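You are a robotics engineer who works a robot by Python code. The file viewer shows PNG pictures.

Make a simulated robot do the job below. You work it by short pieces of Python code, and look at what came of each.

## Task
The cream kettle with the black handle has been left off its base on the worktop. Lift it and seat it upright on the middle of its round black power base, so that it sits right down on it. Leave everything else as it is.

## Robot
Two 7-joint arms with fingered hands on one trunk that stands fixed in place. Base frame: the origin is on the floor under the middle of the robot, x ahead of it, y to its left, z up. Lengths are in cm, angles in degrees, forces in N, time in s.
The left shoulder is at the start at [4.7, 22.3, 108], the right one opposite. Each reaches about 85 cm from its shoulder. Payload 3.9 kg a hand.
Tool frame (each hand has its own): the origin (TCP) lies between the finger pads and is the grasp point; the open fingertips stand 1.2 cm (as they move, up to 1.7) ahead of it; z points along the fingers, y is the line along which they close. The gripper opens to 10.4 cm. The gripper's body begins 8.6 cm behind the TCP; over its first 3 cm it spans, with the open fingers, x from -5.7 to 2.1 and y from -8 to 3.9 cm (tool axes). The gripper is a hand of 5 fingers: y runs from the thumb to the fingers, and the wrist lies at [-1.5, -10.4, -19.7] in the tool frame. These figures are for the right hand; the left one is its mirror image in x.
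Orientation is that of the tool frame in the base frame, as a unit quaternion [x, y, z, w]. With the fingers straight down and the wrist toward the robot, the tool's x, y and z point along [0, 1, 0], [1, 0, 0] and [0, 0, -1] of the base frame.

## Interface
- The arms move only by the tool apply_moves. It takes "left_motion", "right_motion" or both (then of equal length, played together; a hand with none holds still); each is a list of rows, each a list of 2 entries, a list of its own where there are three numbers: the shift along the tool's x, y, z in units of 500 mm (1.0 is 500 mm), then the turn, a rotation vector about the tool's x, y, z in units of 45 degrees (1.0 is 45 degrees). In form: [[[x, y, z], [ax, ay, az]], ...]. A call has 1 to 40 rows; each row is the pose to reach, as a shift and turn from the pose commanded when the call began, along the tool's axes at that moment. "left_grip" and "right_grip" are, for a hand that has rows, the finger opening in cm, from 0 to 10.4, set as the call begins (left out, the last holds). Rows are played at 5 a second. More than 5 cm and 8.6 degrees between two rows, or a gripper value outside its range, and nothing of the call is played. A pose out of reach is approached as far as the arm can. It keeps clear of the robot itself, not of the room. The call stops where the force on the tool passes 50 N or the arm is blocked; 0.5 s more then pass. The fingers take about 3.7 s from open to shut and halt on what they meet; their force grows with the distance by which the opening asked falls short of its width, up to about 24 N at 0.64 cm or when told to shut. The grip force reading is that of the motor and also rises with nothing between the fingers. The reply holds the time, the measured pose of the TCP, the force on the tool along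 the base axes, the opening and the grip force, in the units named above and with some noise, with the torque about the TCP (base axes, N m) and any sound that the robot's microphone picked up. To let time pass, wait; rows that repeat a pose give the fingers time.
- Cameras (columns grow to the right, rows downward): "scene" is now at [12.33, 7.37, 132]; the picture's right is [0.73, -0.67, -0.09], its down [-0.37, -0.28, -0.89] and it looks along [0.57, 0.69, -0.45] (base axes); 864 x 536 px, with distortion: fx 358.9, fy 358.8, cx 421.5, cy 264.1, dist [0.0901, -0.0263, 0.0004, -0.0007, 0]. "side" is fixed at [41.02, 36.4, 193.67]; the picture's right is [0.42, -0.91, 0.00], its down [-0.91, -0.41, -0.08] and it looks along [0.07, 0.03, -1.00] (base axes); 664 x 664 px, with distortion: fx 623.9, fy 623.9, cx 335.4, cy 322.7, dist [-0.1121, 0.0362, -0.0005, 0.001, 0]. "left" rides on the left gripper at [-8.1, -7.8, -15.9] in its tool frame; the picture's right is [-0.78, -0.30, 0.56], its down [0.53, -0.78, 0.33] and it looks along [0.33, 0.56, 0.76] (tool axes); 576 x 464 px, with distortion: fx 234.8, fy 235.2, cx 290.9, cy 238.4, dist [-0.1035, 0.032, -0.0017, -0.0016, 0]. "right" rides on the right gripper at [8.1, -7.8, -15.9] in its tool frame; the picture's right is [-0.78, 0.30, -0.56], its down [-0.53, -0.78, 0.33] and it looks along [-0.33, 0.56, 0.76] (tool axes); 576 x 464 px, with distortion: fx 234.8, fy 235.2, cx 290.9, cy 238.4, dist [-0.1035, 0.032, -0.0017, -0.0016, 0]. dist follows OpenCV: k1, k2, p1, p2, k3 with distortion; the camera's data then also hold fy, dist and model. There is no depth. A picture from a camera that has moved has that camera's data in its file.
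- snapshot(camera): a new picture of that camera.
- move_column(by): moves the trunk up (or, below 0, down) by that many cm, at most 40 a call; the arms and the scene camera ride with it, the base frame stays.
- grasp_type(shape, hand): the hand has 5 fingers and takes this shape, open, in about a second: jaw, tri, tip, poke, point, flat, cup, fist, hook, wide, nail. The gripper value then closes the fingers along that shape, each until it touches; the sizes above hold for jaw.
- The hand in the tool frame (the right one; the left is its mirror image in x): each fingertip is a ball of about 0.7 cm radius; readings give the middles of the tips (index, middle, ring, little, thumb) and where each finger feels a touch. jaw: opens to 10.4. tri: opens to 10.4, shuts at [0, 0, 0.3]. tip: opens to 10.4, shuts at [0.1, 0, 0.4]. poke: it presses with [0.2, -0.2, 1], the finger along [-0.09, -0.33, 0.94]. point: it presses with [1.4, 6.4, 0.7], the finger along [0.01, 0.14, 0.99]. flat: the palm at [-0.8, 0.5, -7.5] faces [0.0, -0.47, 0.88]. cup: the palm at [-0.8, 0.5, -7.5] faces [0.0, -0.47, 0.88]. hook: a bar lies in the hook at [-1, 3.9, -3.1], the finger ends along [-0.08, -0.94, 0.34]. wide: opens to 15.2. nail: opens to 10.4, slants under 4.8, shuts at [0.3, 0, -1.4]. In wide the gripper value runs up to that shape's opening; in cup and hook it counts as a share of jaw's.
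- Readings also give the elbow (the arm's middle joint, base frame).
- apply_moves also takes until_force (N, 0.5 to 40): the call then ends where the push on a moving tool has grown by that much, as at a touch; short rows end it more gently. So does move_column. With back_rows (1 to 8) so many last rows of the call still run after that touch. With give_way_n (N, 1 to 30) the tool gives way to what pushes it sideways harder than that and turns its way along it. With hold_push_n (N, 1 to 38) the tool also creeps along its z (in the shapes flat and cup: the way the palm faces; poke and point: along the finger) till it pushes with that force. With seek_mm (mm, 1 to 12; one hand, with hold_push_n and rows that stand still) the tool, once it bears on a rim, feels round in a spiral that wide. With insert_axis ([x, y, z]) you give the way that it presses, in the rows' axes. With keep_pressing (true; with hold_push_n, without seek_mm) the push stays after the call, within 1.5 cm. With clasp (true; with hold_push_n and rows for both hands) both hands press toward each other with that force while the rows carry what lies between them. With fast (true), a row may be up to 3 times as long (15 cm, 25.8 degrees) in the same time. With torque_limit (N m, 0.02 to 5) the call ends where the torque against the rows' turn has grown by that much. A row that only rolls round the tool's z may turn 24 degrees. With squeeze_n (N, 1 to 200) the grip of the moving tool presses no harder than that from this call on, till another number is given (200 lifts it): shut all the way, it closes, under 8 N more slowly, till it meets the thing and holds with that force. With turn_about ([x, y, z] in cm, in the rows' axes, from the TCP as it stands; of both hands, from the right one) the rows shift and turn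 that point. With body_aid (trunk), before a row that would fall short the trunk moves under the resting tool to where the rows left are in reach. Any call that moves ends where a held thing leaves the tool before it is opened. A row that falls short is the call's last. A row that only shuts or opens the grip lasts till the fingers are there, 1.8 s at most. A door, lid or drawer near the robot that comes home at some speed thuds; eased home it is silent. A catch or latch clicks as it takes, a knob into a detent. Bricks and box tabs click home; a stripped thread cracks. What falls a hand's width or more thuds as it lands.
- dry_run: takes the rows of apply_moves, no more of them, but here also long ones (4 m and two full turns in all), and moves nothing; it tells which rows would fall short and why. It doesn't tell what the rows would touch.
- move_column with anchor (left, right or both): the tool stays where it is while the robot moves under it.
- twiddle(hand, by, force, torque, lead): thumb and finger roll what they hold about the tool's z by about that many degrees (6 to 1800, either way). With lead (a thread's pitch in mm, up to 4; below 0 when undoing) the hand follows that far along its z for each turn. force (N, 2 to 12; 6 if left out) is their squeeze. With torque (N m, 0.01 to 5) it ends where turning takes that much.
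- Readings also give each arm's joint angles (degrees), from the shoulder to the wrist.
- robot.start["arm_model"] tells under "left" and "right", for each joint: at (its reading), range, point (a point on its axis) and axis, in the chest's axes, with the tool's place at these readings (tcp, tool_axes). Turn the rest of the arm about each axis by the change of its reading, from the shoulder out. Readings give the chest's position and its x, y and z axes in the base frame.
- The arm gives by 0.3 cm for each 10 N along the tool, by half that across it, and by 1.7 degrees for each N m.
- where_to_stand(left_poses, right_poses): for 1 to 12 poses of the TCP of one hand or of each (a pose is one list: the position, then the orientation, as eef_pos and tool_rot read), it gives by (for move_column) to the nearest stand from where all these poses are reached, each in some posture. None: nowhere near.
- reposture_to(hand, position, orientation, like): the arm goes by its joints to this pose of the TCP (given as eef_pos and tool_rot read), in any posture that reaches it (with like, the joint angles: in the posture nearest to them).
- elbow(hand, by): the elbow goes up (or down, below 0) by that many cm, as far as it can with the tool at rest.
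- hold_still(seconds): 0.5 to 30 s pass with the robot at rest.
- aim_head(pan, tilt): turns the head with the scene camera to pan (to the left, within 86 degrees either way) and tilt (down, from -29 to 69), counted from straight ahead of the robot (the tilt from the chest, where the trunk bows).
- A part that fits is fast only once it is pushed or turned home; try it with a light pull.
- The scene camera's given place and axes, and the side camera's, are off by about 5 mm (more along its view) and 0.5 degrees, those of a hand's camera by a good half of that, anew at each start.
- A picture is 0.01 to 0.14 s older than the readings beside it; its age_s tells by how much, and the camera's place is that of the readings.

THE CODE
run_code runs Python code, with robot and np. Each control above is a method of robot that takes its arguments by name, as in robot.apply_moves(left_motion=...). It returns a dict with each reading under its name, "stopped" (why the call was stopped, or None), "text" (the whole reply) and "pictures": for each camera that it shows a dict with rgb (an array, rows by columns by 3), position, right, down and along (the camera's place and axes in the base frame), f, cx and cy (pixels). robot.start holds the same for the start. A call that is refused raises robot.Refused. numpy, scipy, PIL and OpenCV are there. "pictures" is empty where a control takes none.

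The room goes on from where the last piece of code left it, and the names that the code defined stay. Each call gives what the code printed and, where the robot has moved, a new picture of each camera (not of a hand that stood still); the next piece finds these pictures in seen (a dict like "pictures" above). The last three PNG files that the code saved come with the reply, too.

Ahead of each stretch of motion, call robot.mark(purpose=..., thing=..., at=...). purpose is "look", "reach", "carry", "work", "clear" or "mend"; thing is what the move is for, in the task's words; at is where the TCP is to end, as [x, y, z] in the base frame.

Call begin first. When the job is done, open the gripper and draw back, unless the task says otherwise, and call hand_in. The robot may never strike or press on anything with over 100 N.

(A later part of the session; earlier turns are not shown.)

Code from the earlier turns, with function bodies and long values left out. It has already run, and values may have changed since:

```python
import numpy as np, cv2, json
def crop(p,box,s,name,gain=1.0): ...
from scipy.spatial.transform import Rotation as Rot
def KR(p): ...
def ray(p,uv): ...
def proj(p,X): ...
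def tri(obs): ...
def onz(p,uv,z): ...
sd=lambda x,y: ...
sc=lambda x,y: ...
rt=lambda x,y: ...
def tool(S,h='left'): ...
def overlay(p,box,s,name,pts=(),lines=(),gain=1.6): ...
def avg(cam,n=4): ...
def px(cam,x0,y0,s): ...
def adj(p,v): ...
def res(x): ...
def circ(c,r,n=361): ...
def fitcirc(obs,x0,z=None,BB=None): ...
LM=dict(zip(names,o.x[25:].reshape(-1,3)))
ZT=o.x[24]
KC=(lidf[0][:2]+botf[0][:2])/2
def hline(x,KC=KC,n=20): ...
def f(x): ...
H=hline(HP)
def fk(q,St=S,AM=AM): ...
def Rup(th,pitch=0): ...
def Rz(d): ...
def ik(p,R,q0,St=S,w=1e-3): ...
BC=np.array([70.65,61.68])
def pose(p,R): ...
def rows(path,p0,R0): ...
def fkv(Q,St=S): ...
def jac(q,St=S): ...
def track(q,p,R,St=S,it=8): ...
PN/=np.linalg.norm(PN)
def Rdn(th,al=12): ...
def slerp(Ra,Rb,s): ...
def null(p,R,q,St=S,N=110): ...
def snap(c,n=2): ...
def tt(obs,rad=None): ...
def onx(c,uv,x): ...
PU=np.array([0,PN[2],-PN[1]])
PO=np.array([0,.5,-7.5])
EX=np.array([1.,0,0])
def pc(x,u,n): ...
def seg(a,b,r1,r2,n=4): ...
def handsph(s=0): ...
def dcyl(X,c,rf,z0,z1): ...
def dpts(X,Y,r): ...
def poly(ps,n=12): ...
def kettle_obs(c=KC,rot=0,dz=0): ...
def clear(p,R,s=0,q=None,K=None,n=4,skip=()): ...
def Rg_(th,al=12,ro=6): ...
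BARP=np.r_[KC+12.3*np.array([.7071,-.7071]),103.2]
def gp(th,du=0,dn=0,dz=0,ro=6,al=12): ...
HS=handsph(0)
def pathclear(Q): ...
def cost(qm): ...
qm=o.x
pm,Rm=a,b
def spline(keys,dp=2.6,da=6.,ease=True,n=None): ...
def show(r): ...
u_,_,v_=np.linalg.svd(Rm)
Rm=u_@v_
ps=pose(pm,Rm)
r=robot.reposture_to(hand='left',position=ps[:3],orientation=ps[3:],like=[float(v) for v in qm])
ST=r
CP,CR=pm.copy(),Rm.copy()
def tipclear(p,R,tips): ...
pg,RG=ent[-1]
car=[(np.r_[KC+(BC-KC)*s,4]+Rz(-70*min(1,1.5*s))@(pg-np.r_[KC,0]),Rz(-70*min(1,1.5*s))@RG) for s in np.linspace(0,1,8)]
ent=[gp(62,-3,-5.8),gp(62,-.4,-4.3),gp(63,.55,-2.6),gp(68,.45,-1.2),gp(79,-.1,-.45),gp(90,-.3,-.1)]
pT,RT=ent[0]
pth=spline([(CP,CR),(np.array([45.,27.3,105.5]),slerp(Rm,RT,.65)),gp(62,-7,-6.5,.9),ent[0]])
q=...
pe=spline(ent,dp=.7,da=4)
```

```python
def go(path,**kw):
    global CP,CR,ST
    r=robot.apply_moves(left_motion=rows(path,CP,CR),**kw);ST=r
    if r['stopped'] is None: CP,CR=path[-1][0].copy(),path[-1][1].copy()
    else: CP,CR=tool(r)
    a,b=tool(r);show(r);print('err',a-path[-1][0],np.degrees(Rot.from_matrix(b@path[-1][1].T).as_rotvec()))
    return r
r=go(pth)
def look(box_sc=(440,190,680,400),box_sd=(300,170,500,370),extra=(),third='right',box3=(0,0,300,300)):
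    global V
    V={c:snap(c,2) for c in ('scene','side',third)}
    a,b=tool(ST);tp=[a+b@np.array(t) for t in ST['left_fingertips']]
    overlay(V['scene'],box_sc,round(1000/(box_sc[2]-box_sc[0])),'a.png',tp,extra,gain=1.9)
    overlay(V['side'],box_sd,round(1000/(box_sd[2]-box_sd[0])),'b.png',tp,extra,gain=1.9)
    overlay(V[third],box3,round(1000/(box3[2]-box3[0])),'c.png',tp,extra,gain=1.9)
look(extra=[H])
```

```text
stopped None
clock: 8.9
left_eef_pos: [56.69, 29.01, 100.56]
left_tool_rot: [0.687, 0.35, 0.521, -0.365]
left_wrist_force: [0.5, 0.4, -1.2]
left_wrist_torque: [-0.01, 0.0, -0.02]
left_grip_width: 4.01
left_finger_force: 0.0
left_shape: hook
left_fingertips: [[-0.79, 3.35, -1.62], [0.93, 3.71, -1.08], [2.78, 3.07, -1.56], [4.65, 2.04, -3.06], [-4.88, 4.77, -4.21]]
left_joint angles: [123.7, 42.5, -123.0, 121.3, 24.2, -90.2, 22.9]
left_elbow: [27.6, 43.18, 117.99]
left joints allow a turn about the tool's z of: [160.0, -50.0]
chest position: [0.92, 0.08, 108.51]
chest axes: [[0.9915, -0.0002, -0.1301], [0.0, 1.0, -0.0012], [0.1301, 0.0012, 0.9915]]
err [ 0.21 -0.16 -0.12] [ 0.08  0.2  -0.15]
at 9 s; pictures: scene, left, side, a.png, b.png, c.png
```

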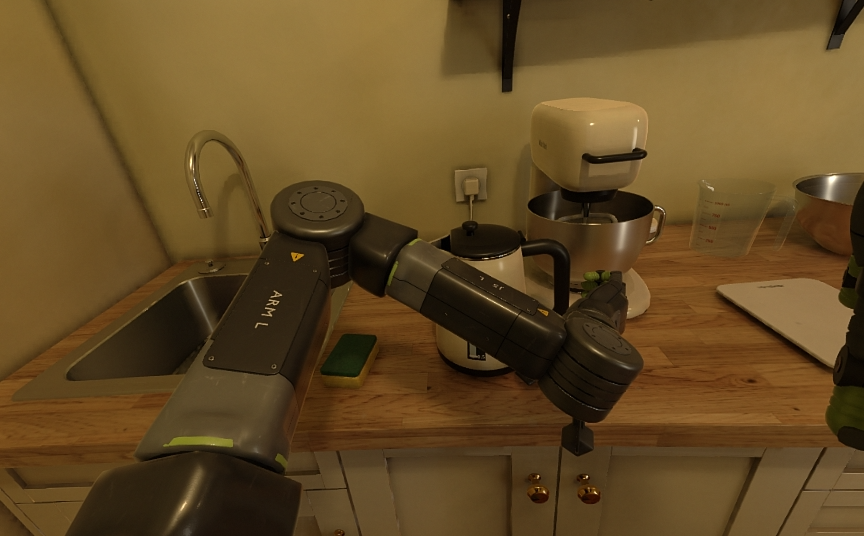

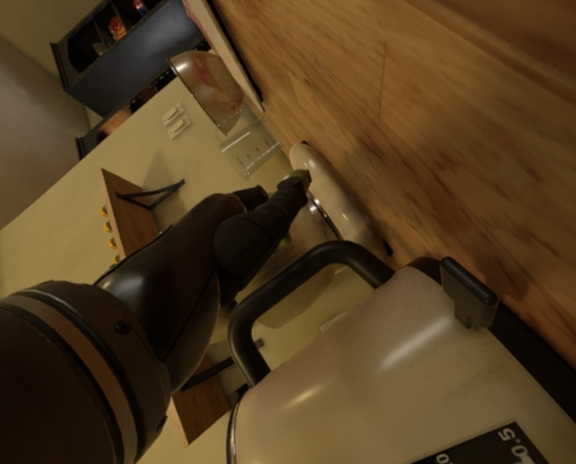

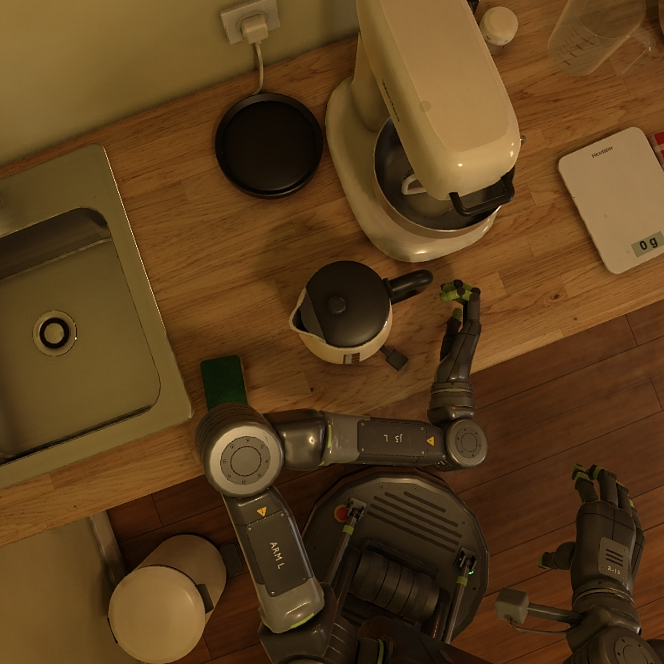

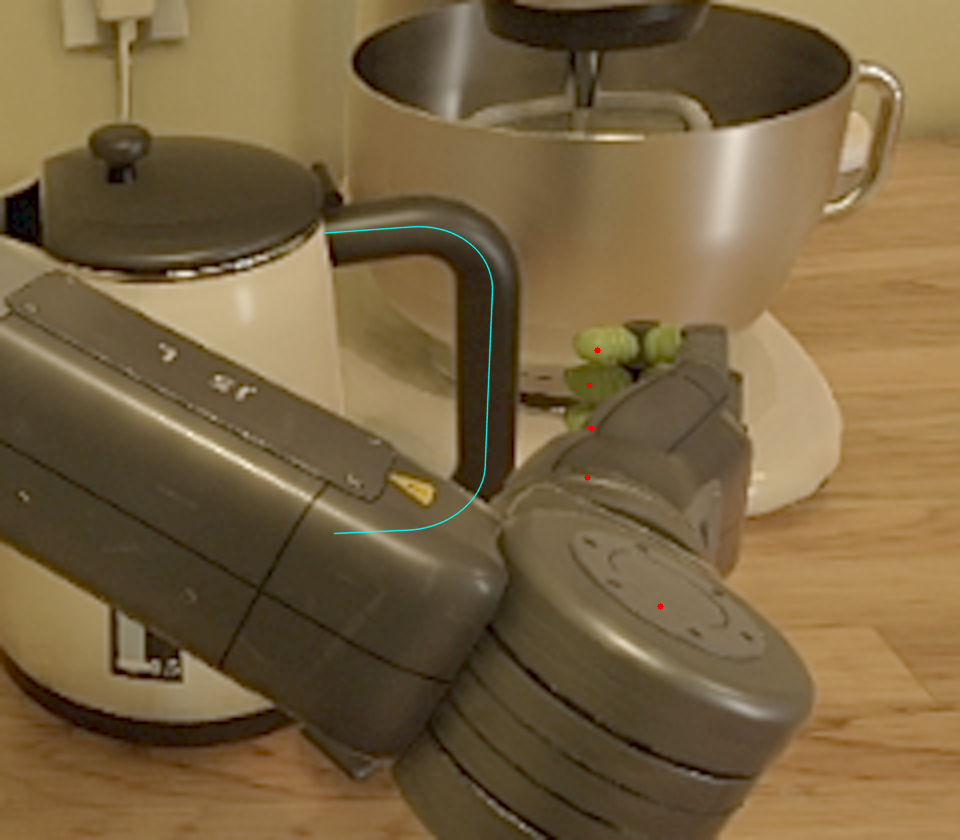

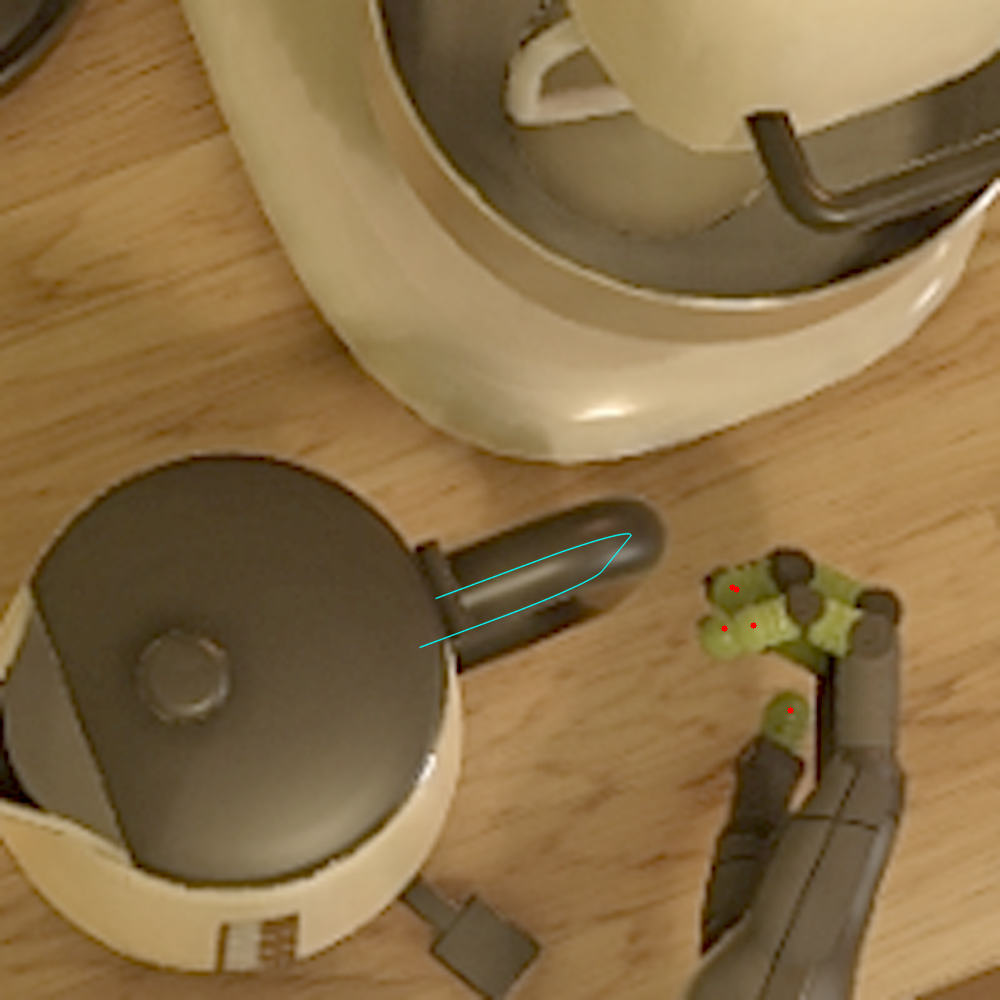

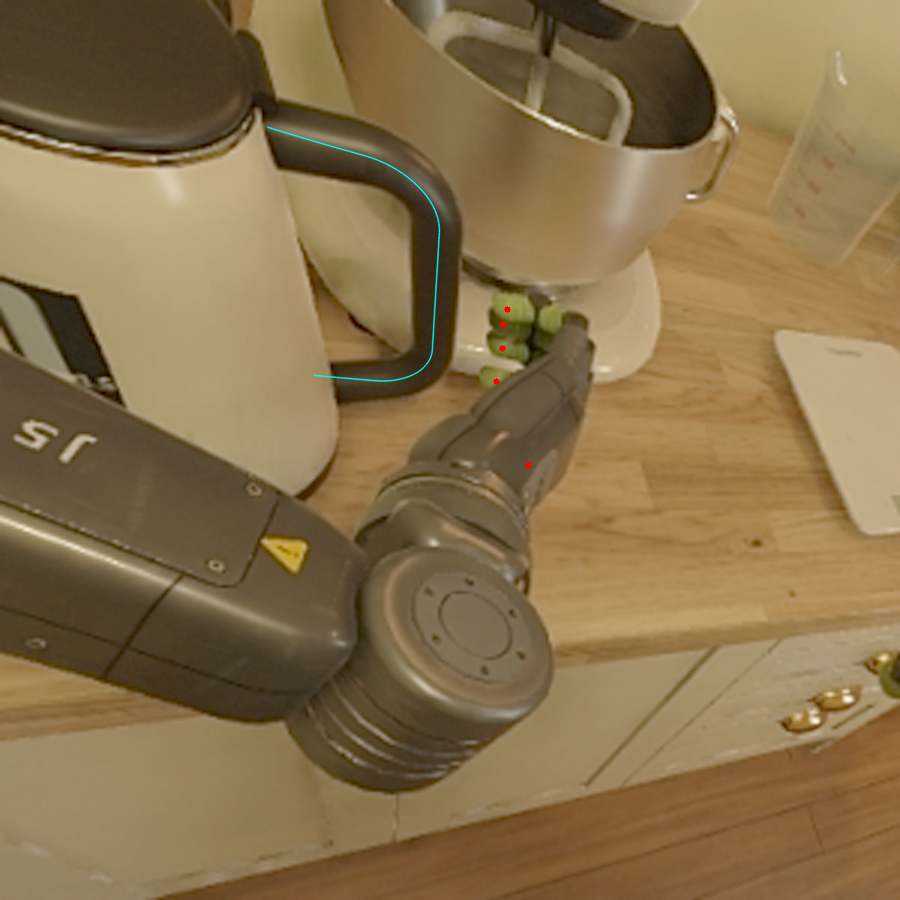

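```python
V['left']=snap('left',3);V1=dict(V);ST1=ST
overlay(V['left'],(176,130,576,464),2.8,'a.png',[LM['lev1'],LM['lev2'],LM['g_br']],[H,circ([*KC,ZT],7.72),circ([*KC,110.5],5.8)],gain=2.2)
a,b=tool(ST)
def sphl(a,b,keys=('idx','mid','ring','lit','thumb')):
    return [np.concatenate([circ(a+b@x,r,25) for x,r in zip(*HS[k])]) for k in keys]
overlay(V['side'],(380,220,500,340),8,'b.png',[],sphl(a,b),gain=1.9)
for u in [(790,549),(880,591),(830,572)]:
    X=onz(V['side'],px('side',300,170,5)(*u)[1],101.5);print(u,(b.T@(X-a)-PO)@np.c_[EX,PU,PN])
for k in ('idx','mid','ring','lit'): print(k,((HS[k][0][[3,7,11]]-PO)@np.c_[EX,PU,PN]).ravel())
```

```text
(790, 549) [1.51 7.48 3.03]
(880, 591) [1.21 7.53 0.09]
(830, 572) [1.35 7.39 1.67]
idx [-1.2   6.42  0.2  -1.2   6.62  2.53 -1.2   5.27  3.79]
mid [0.8  7.09 0.32 0.8  7.31 2.82 0.8  5.86 4.17]
ring [2.8  6.43 0.25 2.8  6.64 2.65 2.8  5.25 3.95]
lit [4.7  5.   0.05 4.7  5.19 2.19 4.7  3.94 3.36]
at 9 s; pictures: a.png, b.png
```

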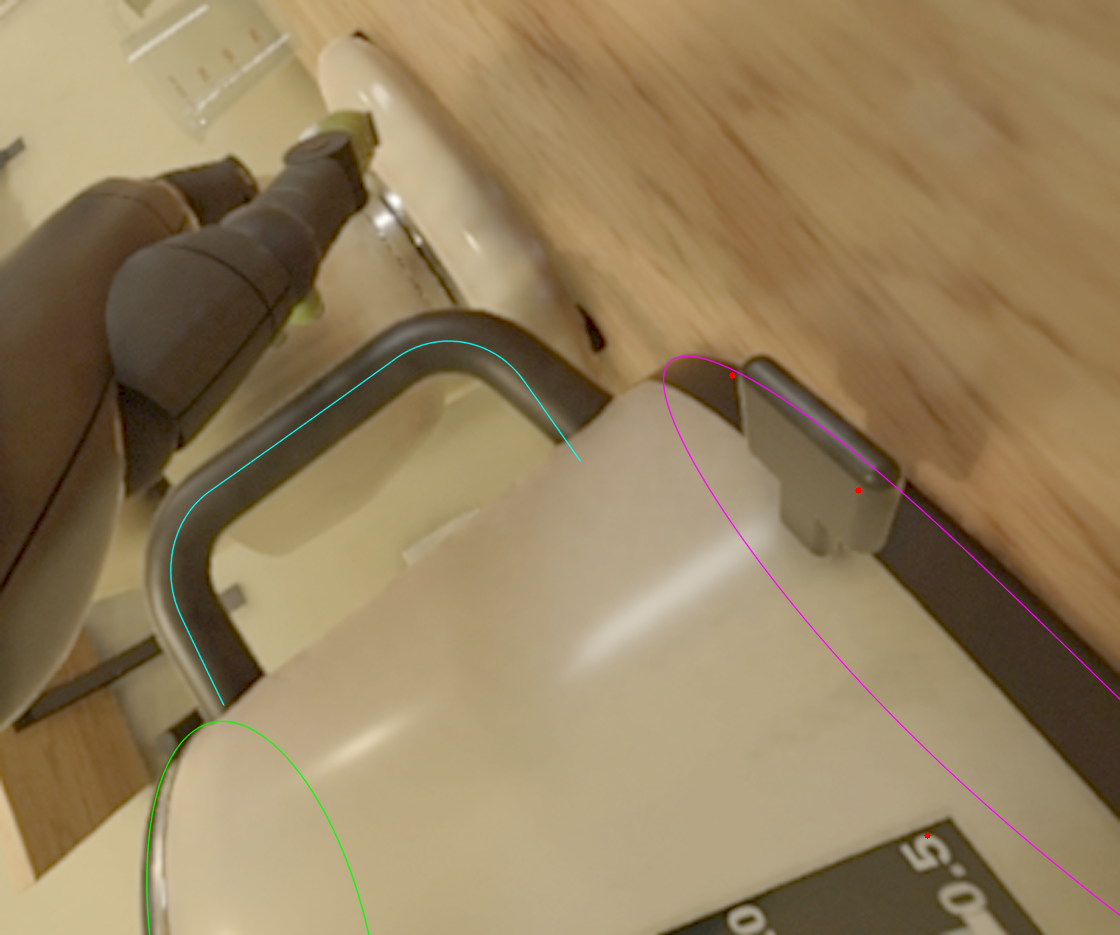

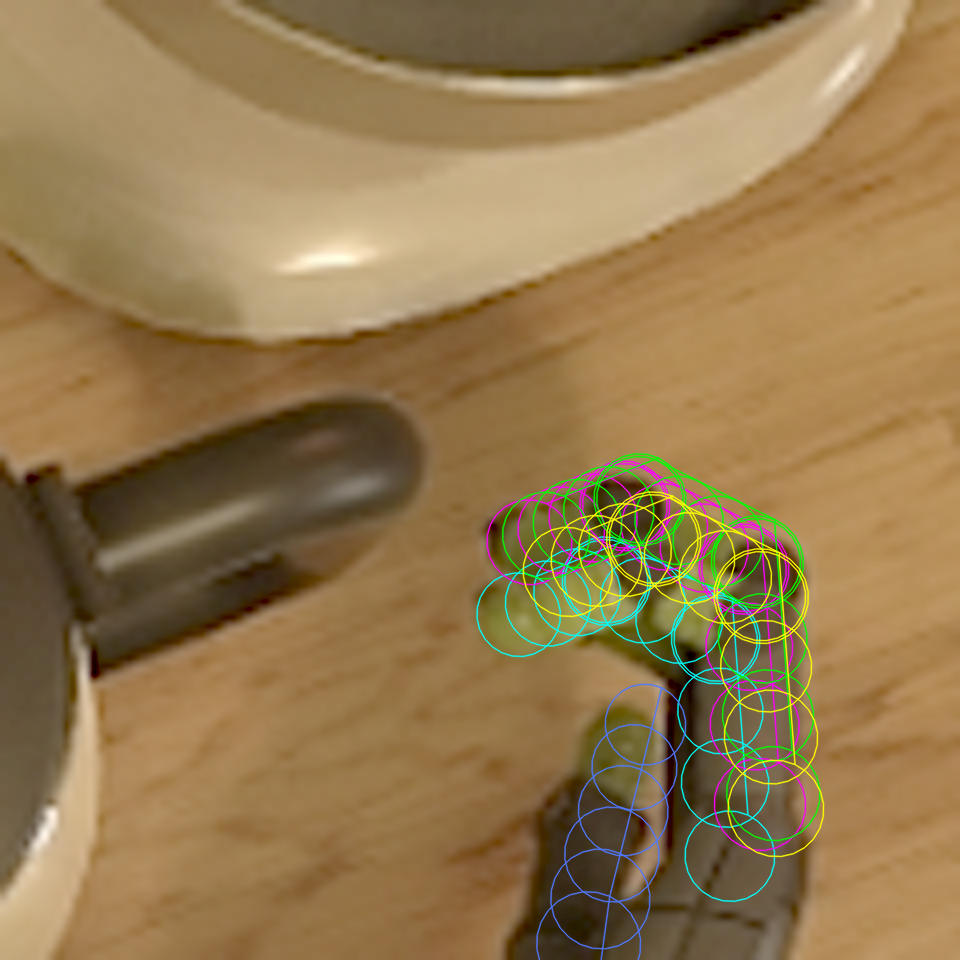

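```python
BARP[2]=102.9
CP,CR=tool(ST)
ent=[(CP,CR),gp(62,-.6,-4.3),gp(64,.4,-2.6),gp(69,.35,-1.2),gp(79,0,-.5),gp(90,-.15,-.2)]
pe=spline(ent,dp=.6,da=3.5)
print(len(pe),min(clear(a,b,0,n=1) for a,b in pe[:-4]),np.min([tipclear(a,b,ST['left_fingertips']) for a,b in pe],0))
robot.mark(purpose='reach',thing='the cream kettle with the black handle',at=[float(v) for v in pe[-1][0]])
r=go(pe,until_force=8)
look(extra=[H])
```

```text
19 [(0.5, 'bowl', 'ring')] [1.2 1.6 1.4 0.5 0.9]
stopped None
clock: 13.3
left_eef_pos: [56.88, 34.57, 100.46]
left_tool_rot: [0.583, 0.509, 0.417, -0.476]
left_wrist_force: [-0.5, -2.0, 0.0]
left_wrist_torque: [-0.05, 0.03, -0.06]
left_grip_width: 4.01
left_finger_force: 0.1
left_shape: hook
left_fingertips: [[-0.79, 3.35, -1.62], [0.93, 3.71, -1.08], [2.78, 3.07, -1.56], [4.65, 2.04, -3.06], [-4.9, 4.89, -4.13]]
left_touch: [-, -, -, -, [-3.99, 2.87, -4.68]]
left_joint angles: [118.7, 35.1, -119.8, 103.2, 35.3, -106.1, 26.8]
left_elbow: [31.02, 39.67, 117.56]
left joints allow a turn about the tool's z of: [120.0, -40.0]
chest position: [0.95, 0.17, 108.47]
chest axes: [[0.9913, -0.0002, -0.1313], [0.0001, 1.0, -0.0007], [0.1313, 0.0007, 0.9913]]
err [-0.14  0.1   0.08] [-0.53 -0.13 -0.19]
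at 13 s; pictures: scene, left, side, a.png, b.png, c.png
```

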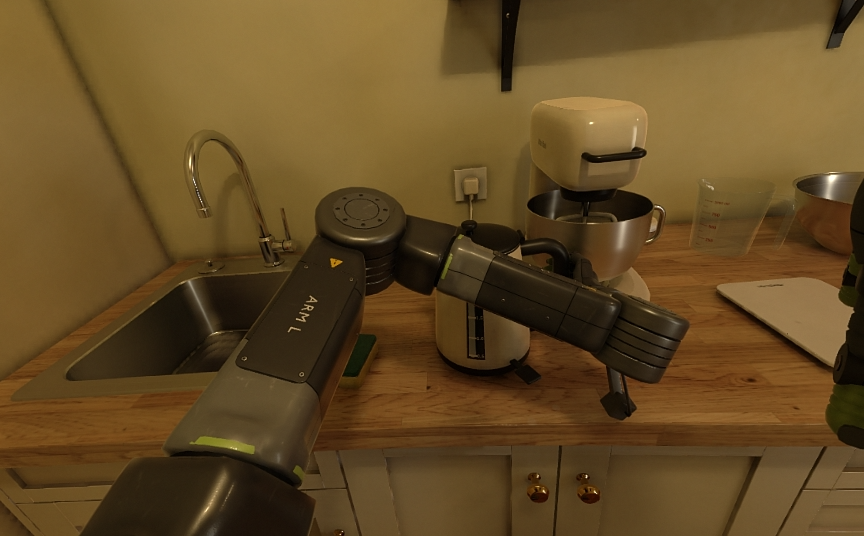

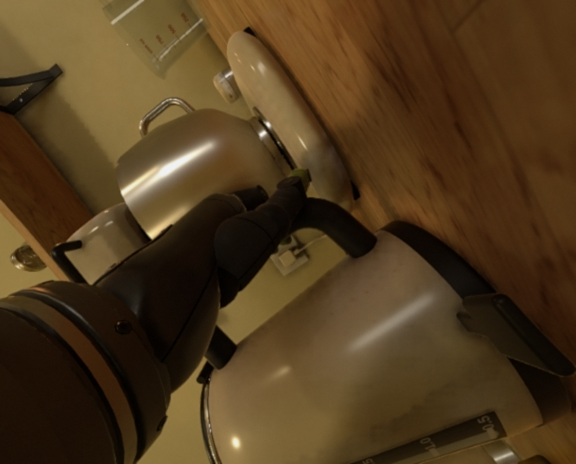

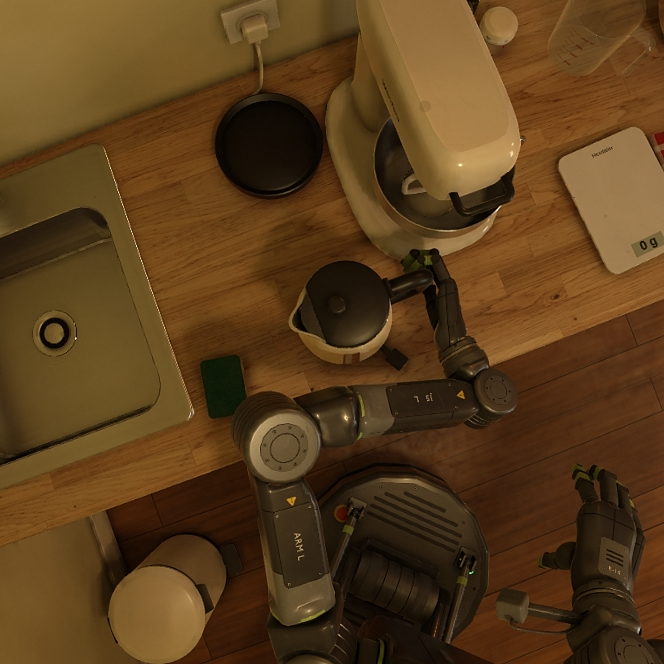

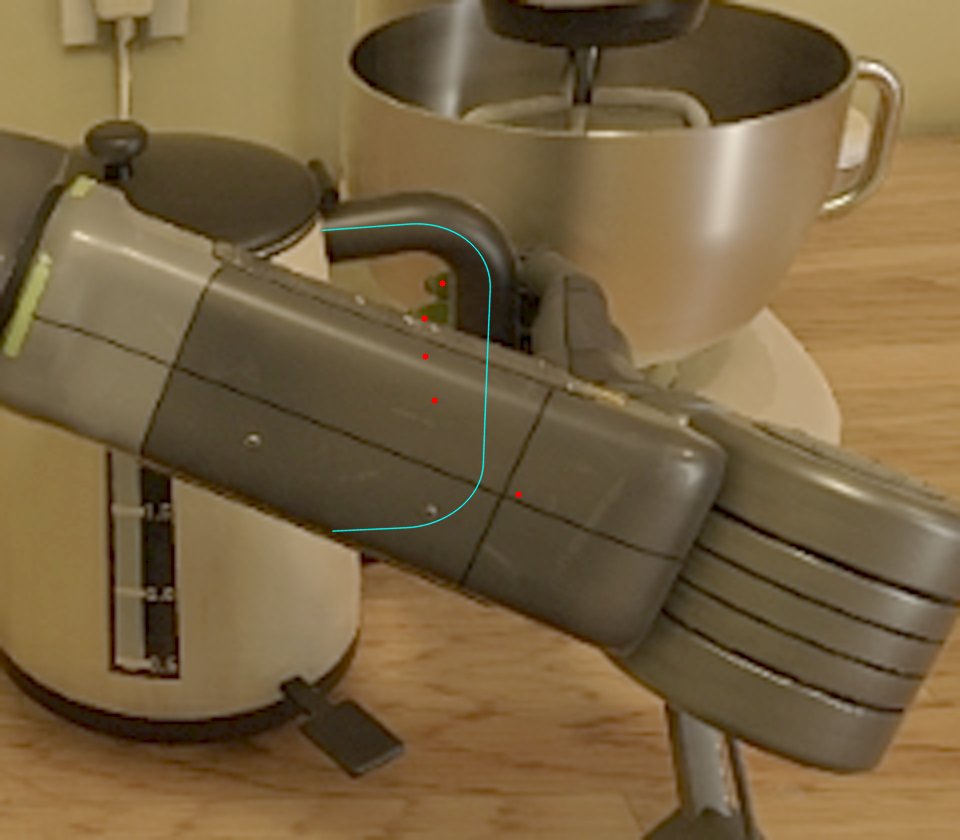

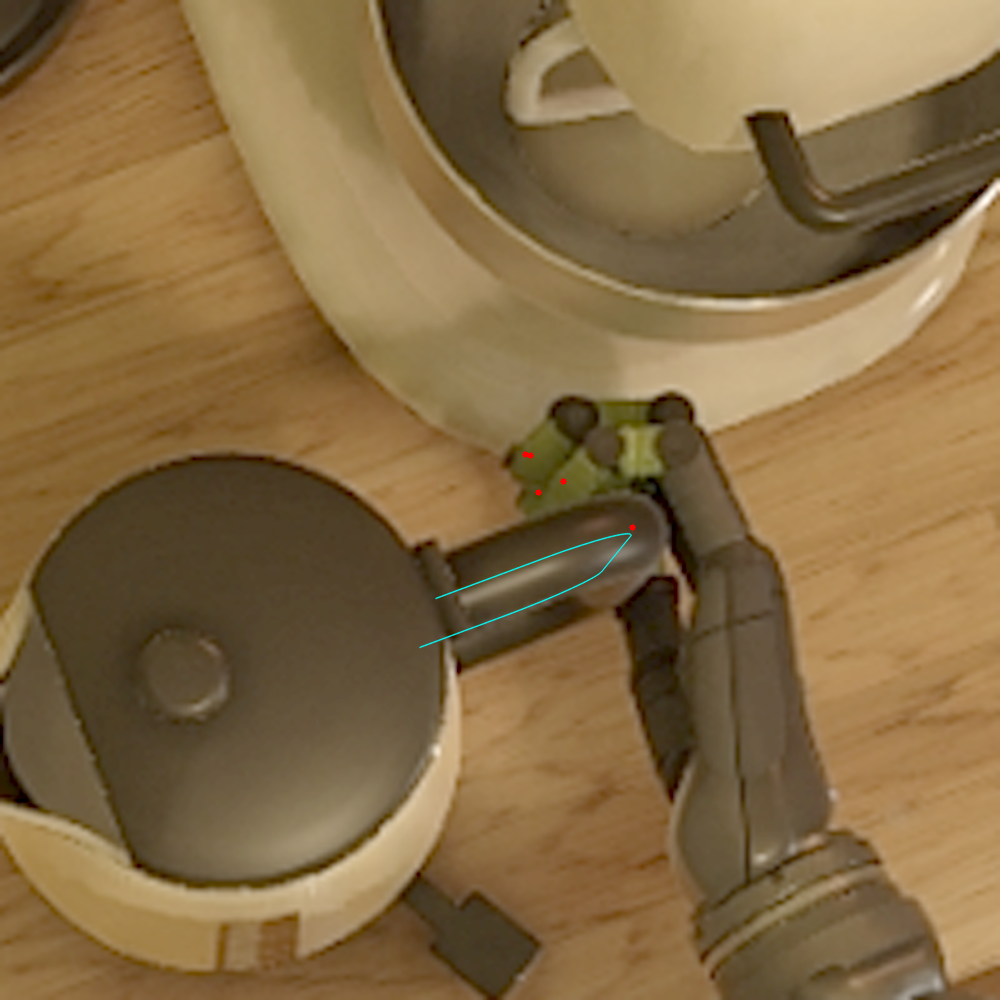

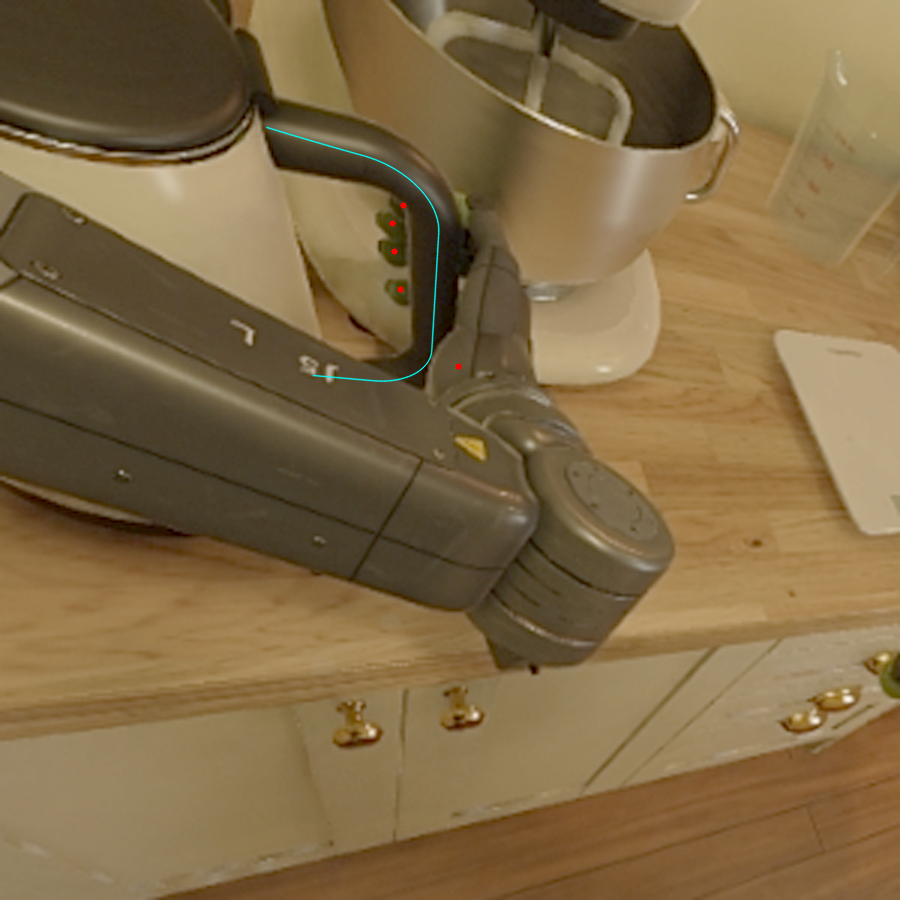

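```python
V['left']=snap('left',3);V2=dict(V);ST2=ST
def about(p,R,c,rv):
    Q=Rot.from_rotvec(np.radians(rv)).as_matrix();return c+Q@(p-c),Q@R
c=CP+CR@np.array([-3.99,2.87,-4.68]);ax=-(Rdn(90,0)@PU)
pth=[about(CP,CR,c,ax*d) for d in (1,2.2,3.1,3.5)]
print('top of palm moves',(pth[-1][0]+pth[-1][1]@pc(4.7,1,0)-CP-CR@pc(4.7,1,0))@(CR@PN))
robot.mark(purpose='reach',thing='the cream kettle with the black handle',at=[float(v) for v in pth[-1][0]])
r=go(pth+[pth[-1]]*11,left_grip=0)
look(extra=[H],box_sd=(360,220,485,345))
```

```text
top of palm moves 0.5521801198643158
stopped None
clock: 16.7
left_eef_pos: [56.74, 34.75, 99.92]
left_tool_rot: [0.589, 0.526, 0.41, -0.457]
left_wrist_force: [1.8, 0.6, -0.6]
left_mean force: [1.69, 0.07, 0.06]
left_wrist_torque: [-0.08, 0.13, -0.07]
left_grip_width: 1.21
left_finger_force: 24.0
left_shape: hook
left_fingertips: [[-0.7, 0.48, -3.74], [1.05, -0.03, -4.63], [2.7, -0.2, -4.8], [4.53, 0.41, -4.22], [-5.17, 4.75, -4.23]]
left_touch: [[-0.68, 1.05, -3.75], [0.91, 2.73, -5.11], [2.66, 0.26, -4.91], [4.4, 0.65, -4.68], [-3.92, 2.41, -5.11]]
left_joint angles: [119.4, 36.2, -119.7, 103.9, 36.2, -105.0, 29.3]
left_elbow: [30.7, 40.2, 117.11]
left joints allow a turn about the tool's z of: [120.0, -40.0]
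chest position: [1.06, 0.1, 108.43]
chest axes: [[0.9911, -0.0002, -0.1332], [0.0, 1.0, -0.0015], [0.1332, 0.0014, 0.9911]]
err [-0.18  0.1  -0.1 ] [-0.25  0.23  0.06]
at 17 s; pictures: scene, left, side, a.png, b.png, c.png
```

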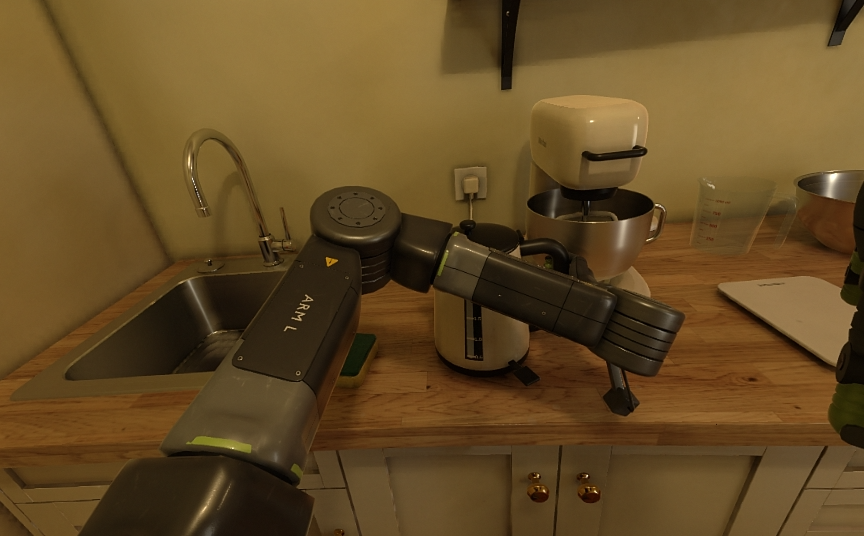

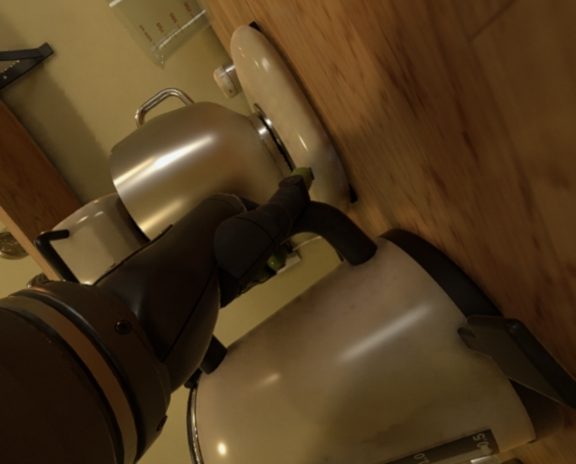

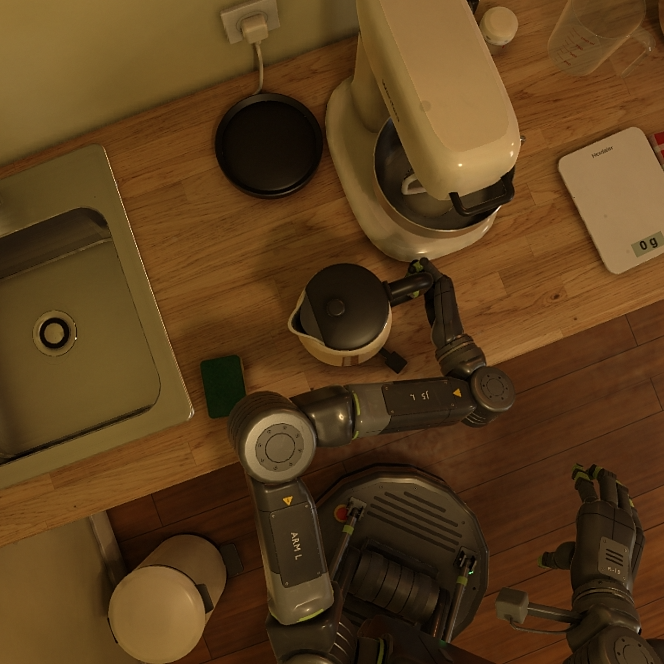

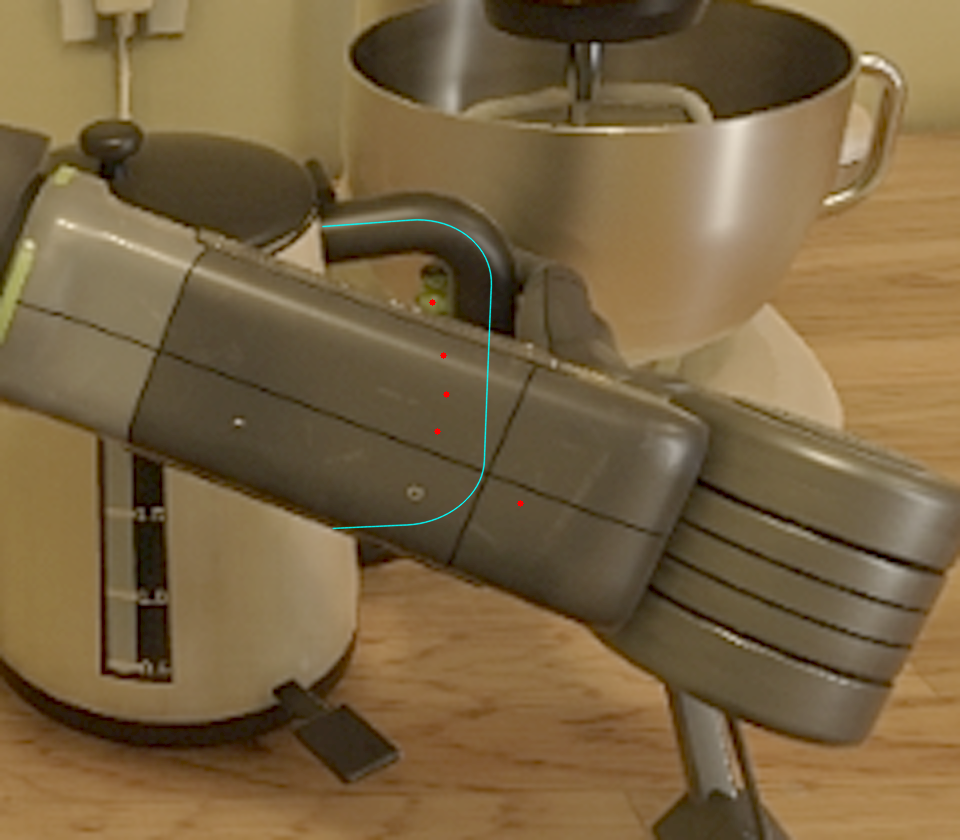

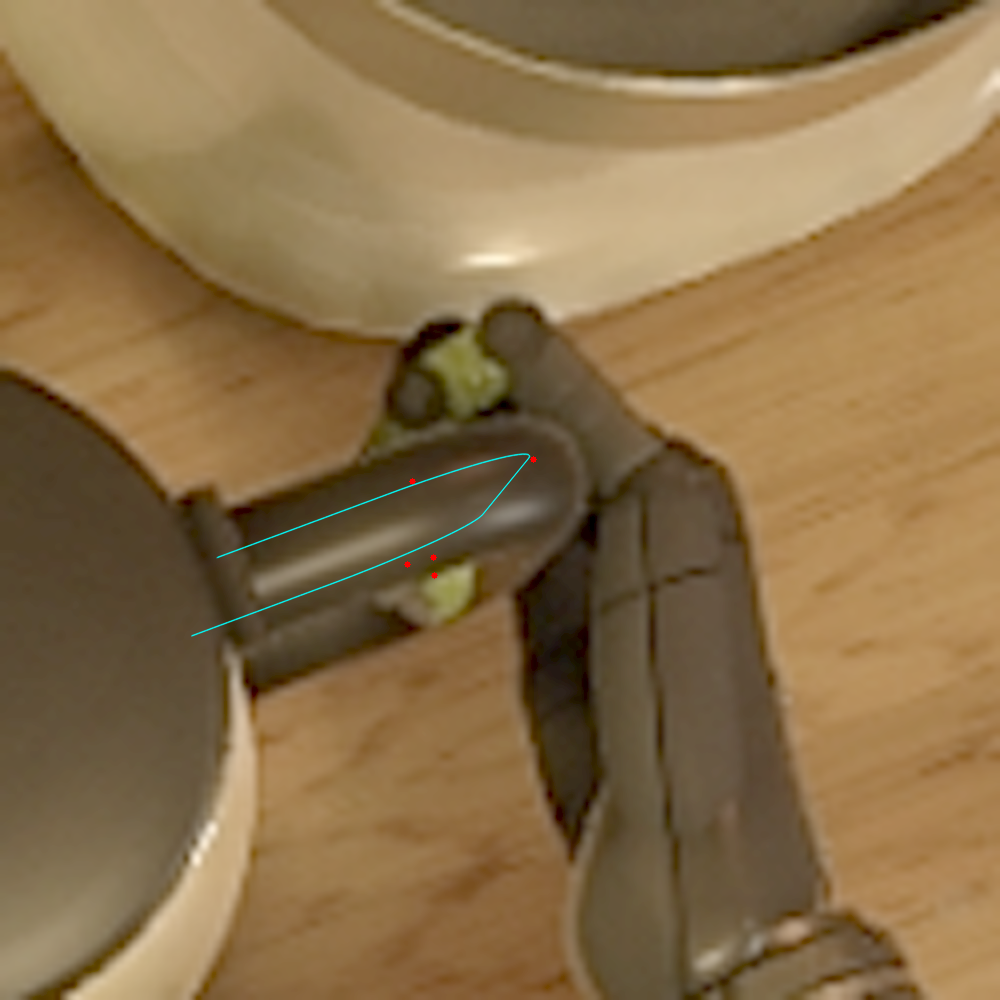

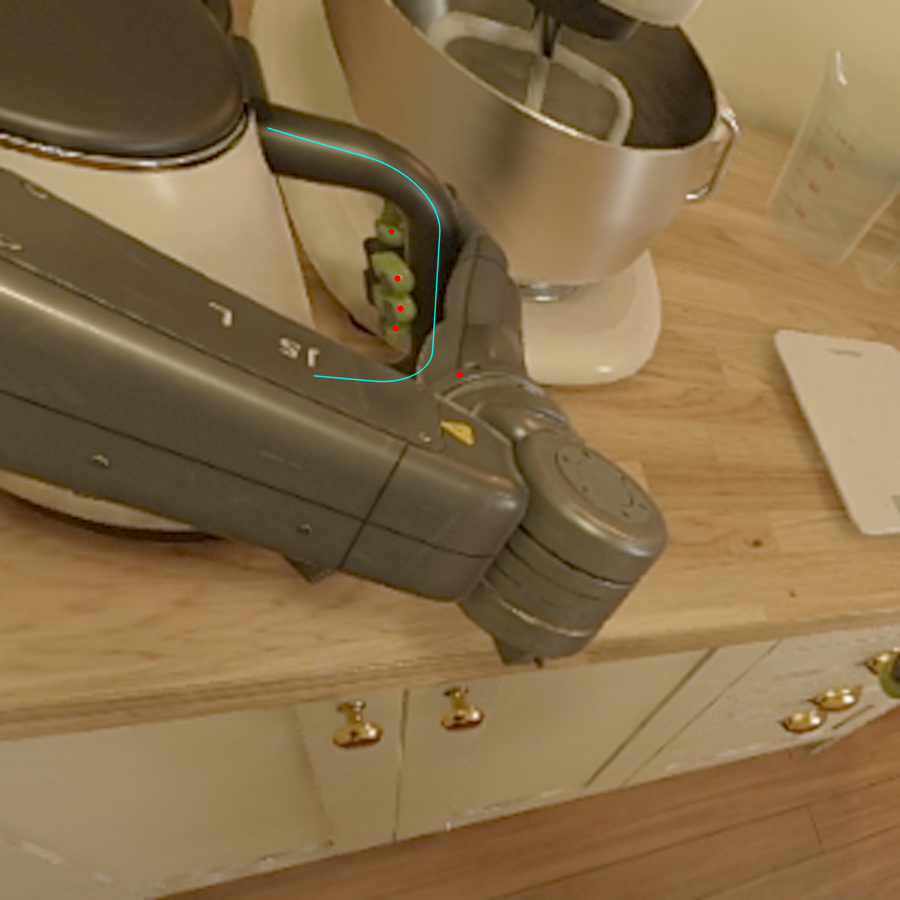

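```python
V['left']=snap('left',3);V3=dict(V);ST3=ST
TAX=np.array([.7071,.7071,0])   # a positive turn about it raises the body side
print(np.cross(TAX,[-.707,.707,0]))
c=np.r_[58.5,29.8,102]
pth=[]
for dz,d in zip((.25,.7,1.3,2.1,3,3.8,4.3,4.5),(.3,.9,1.6,2.2,2.7,3,3,3)):
    a,b=about(CP,CR,c,TAX*d);pth.append((a+[0,0,dz],b))
robot.mark(purpose='carry',thing='the cream kettle with the black handle',at=[float(v) for v in pth[-1][0]])
r=go(pth)
look(extra=[H],box_sc=(400,170,640,410),box_sd=(270,220,470,400),third='left',box3=(126,114,576,464))
```

```text
[ 0. -0.  1.]
stopped None
clock: 19.8
left_eef_pos: [56.66, 34.81, 104.9]
left_tool_rot: [0.585, 0.512, 0.411, -0.476]
left_wrist_force: [-0.2, -0.6, -12.9]
left_wrist_torque: [-0.05, -1.03, -0.01]
left_grip_width: 0.63
left_finger_force: 23.7
left_shape: hook
left_fingertips: [[-0.73, 0.0, -4.39], [0.87, -0.8, -5.54], [2.64, -1.23, -5.77], [4.31, -0.51, -4.88], [-5.05, 4.97, -4.46]]
left_touch: [[-1.15, 2.72, -5.13], [1.01, -0.32, -5.41], [2.65, -0.85, -5.87], [4.21, -0.38, -5.23], [-3.86, 2.36, -5.41]]
left_joint angles: [124.1, 36.0, -118.0, 103.1, 39.1, -106.3, 22.0]
left_elbow: [29.81, 40.01, 119.62]
left joints allow a turn about the tool's z of: [120.0, -40.0]
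chest position: [1.09, 0.15, 108.46]
chest axes: [[0.9911, -0.0003, -0.1332], [0.0, 1.0, -0.002], [0.1332, 0.002, 0.9911]]
err [-0.19  0.1   0.14] [-0.16 -0.27  0.2 ]
at 20 s; pictures: scene, left, side, a.png, b.png, c.png
```

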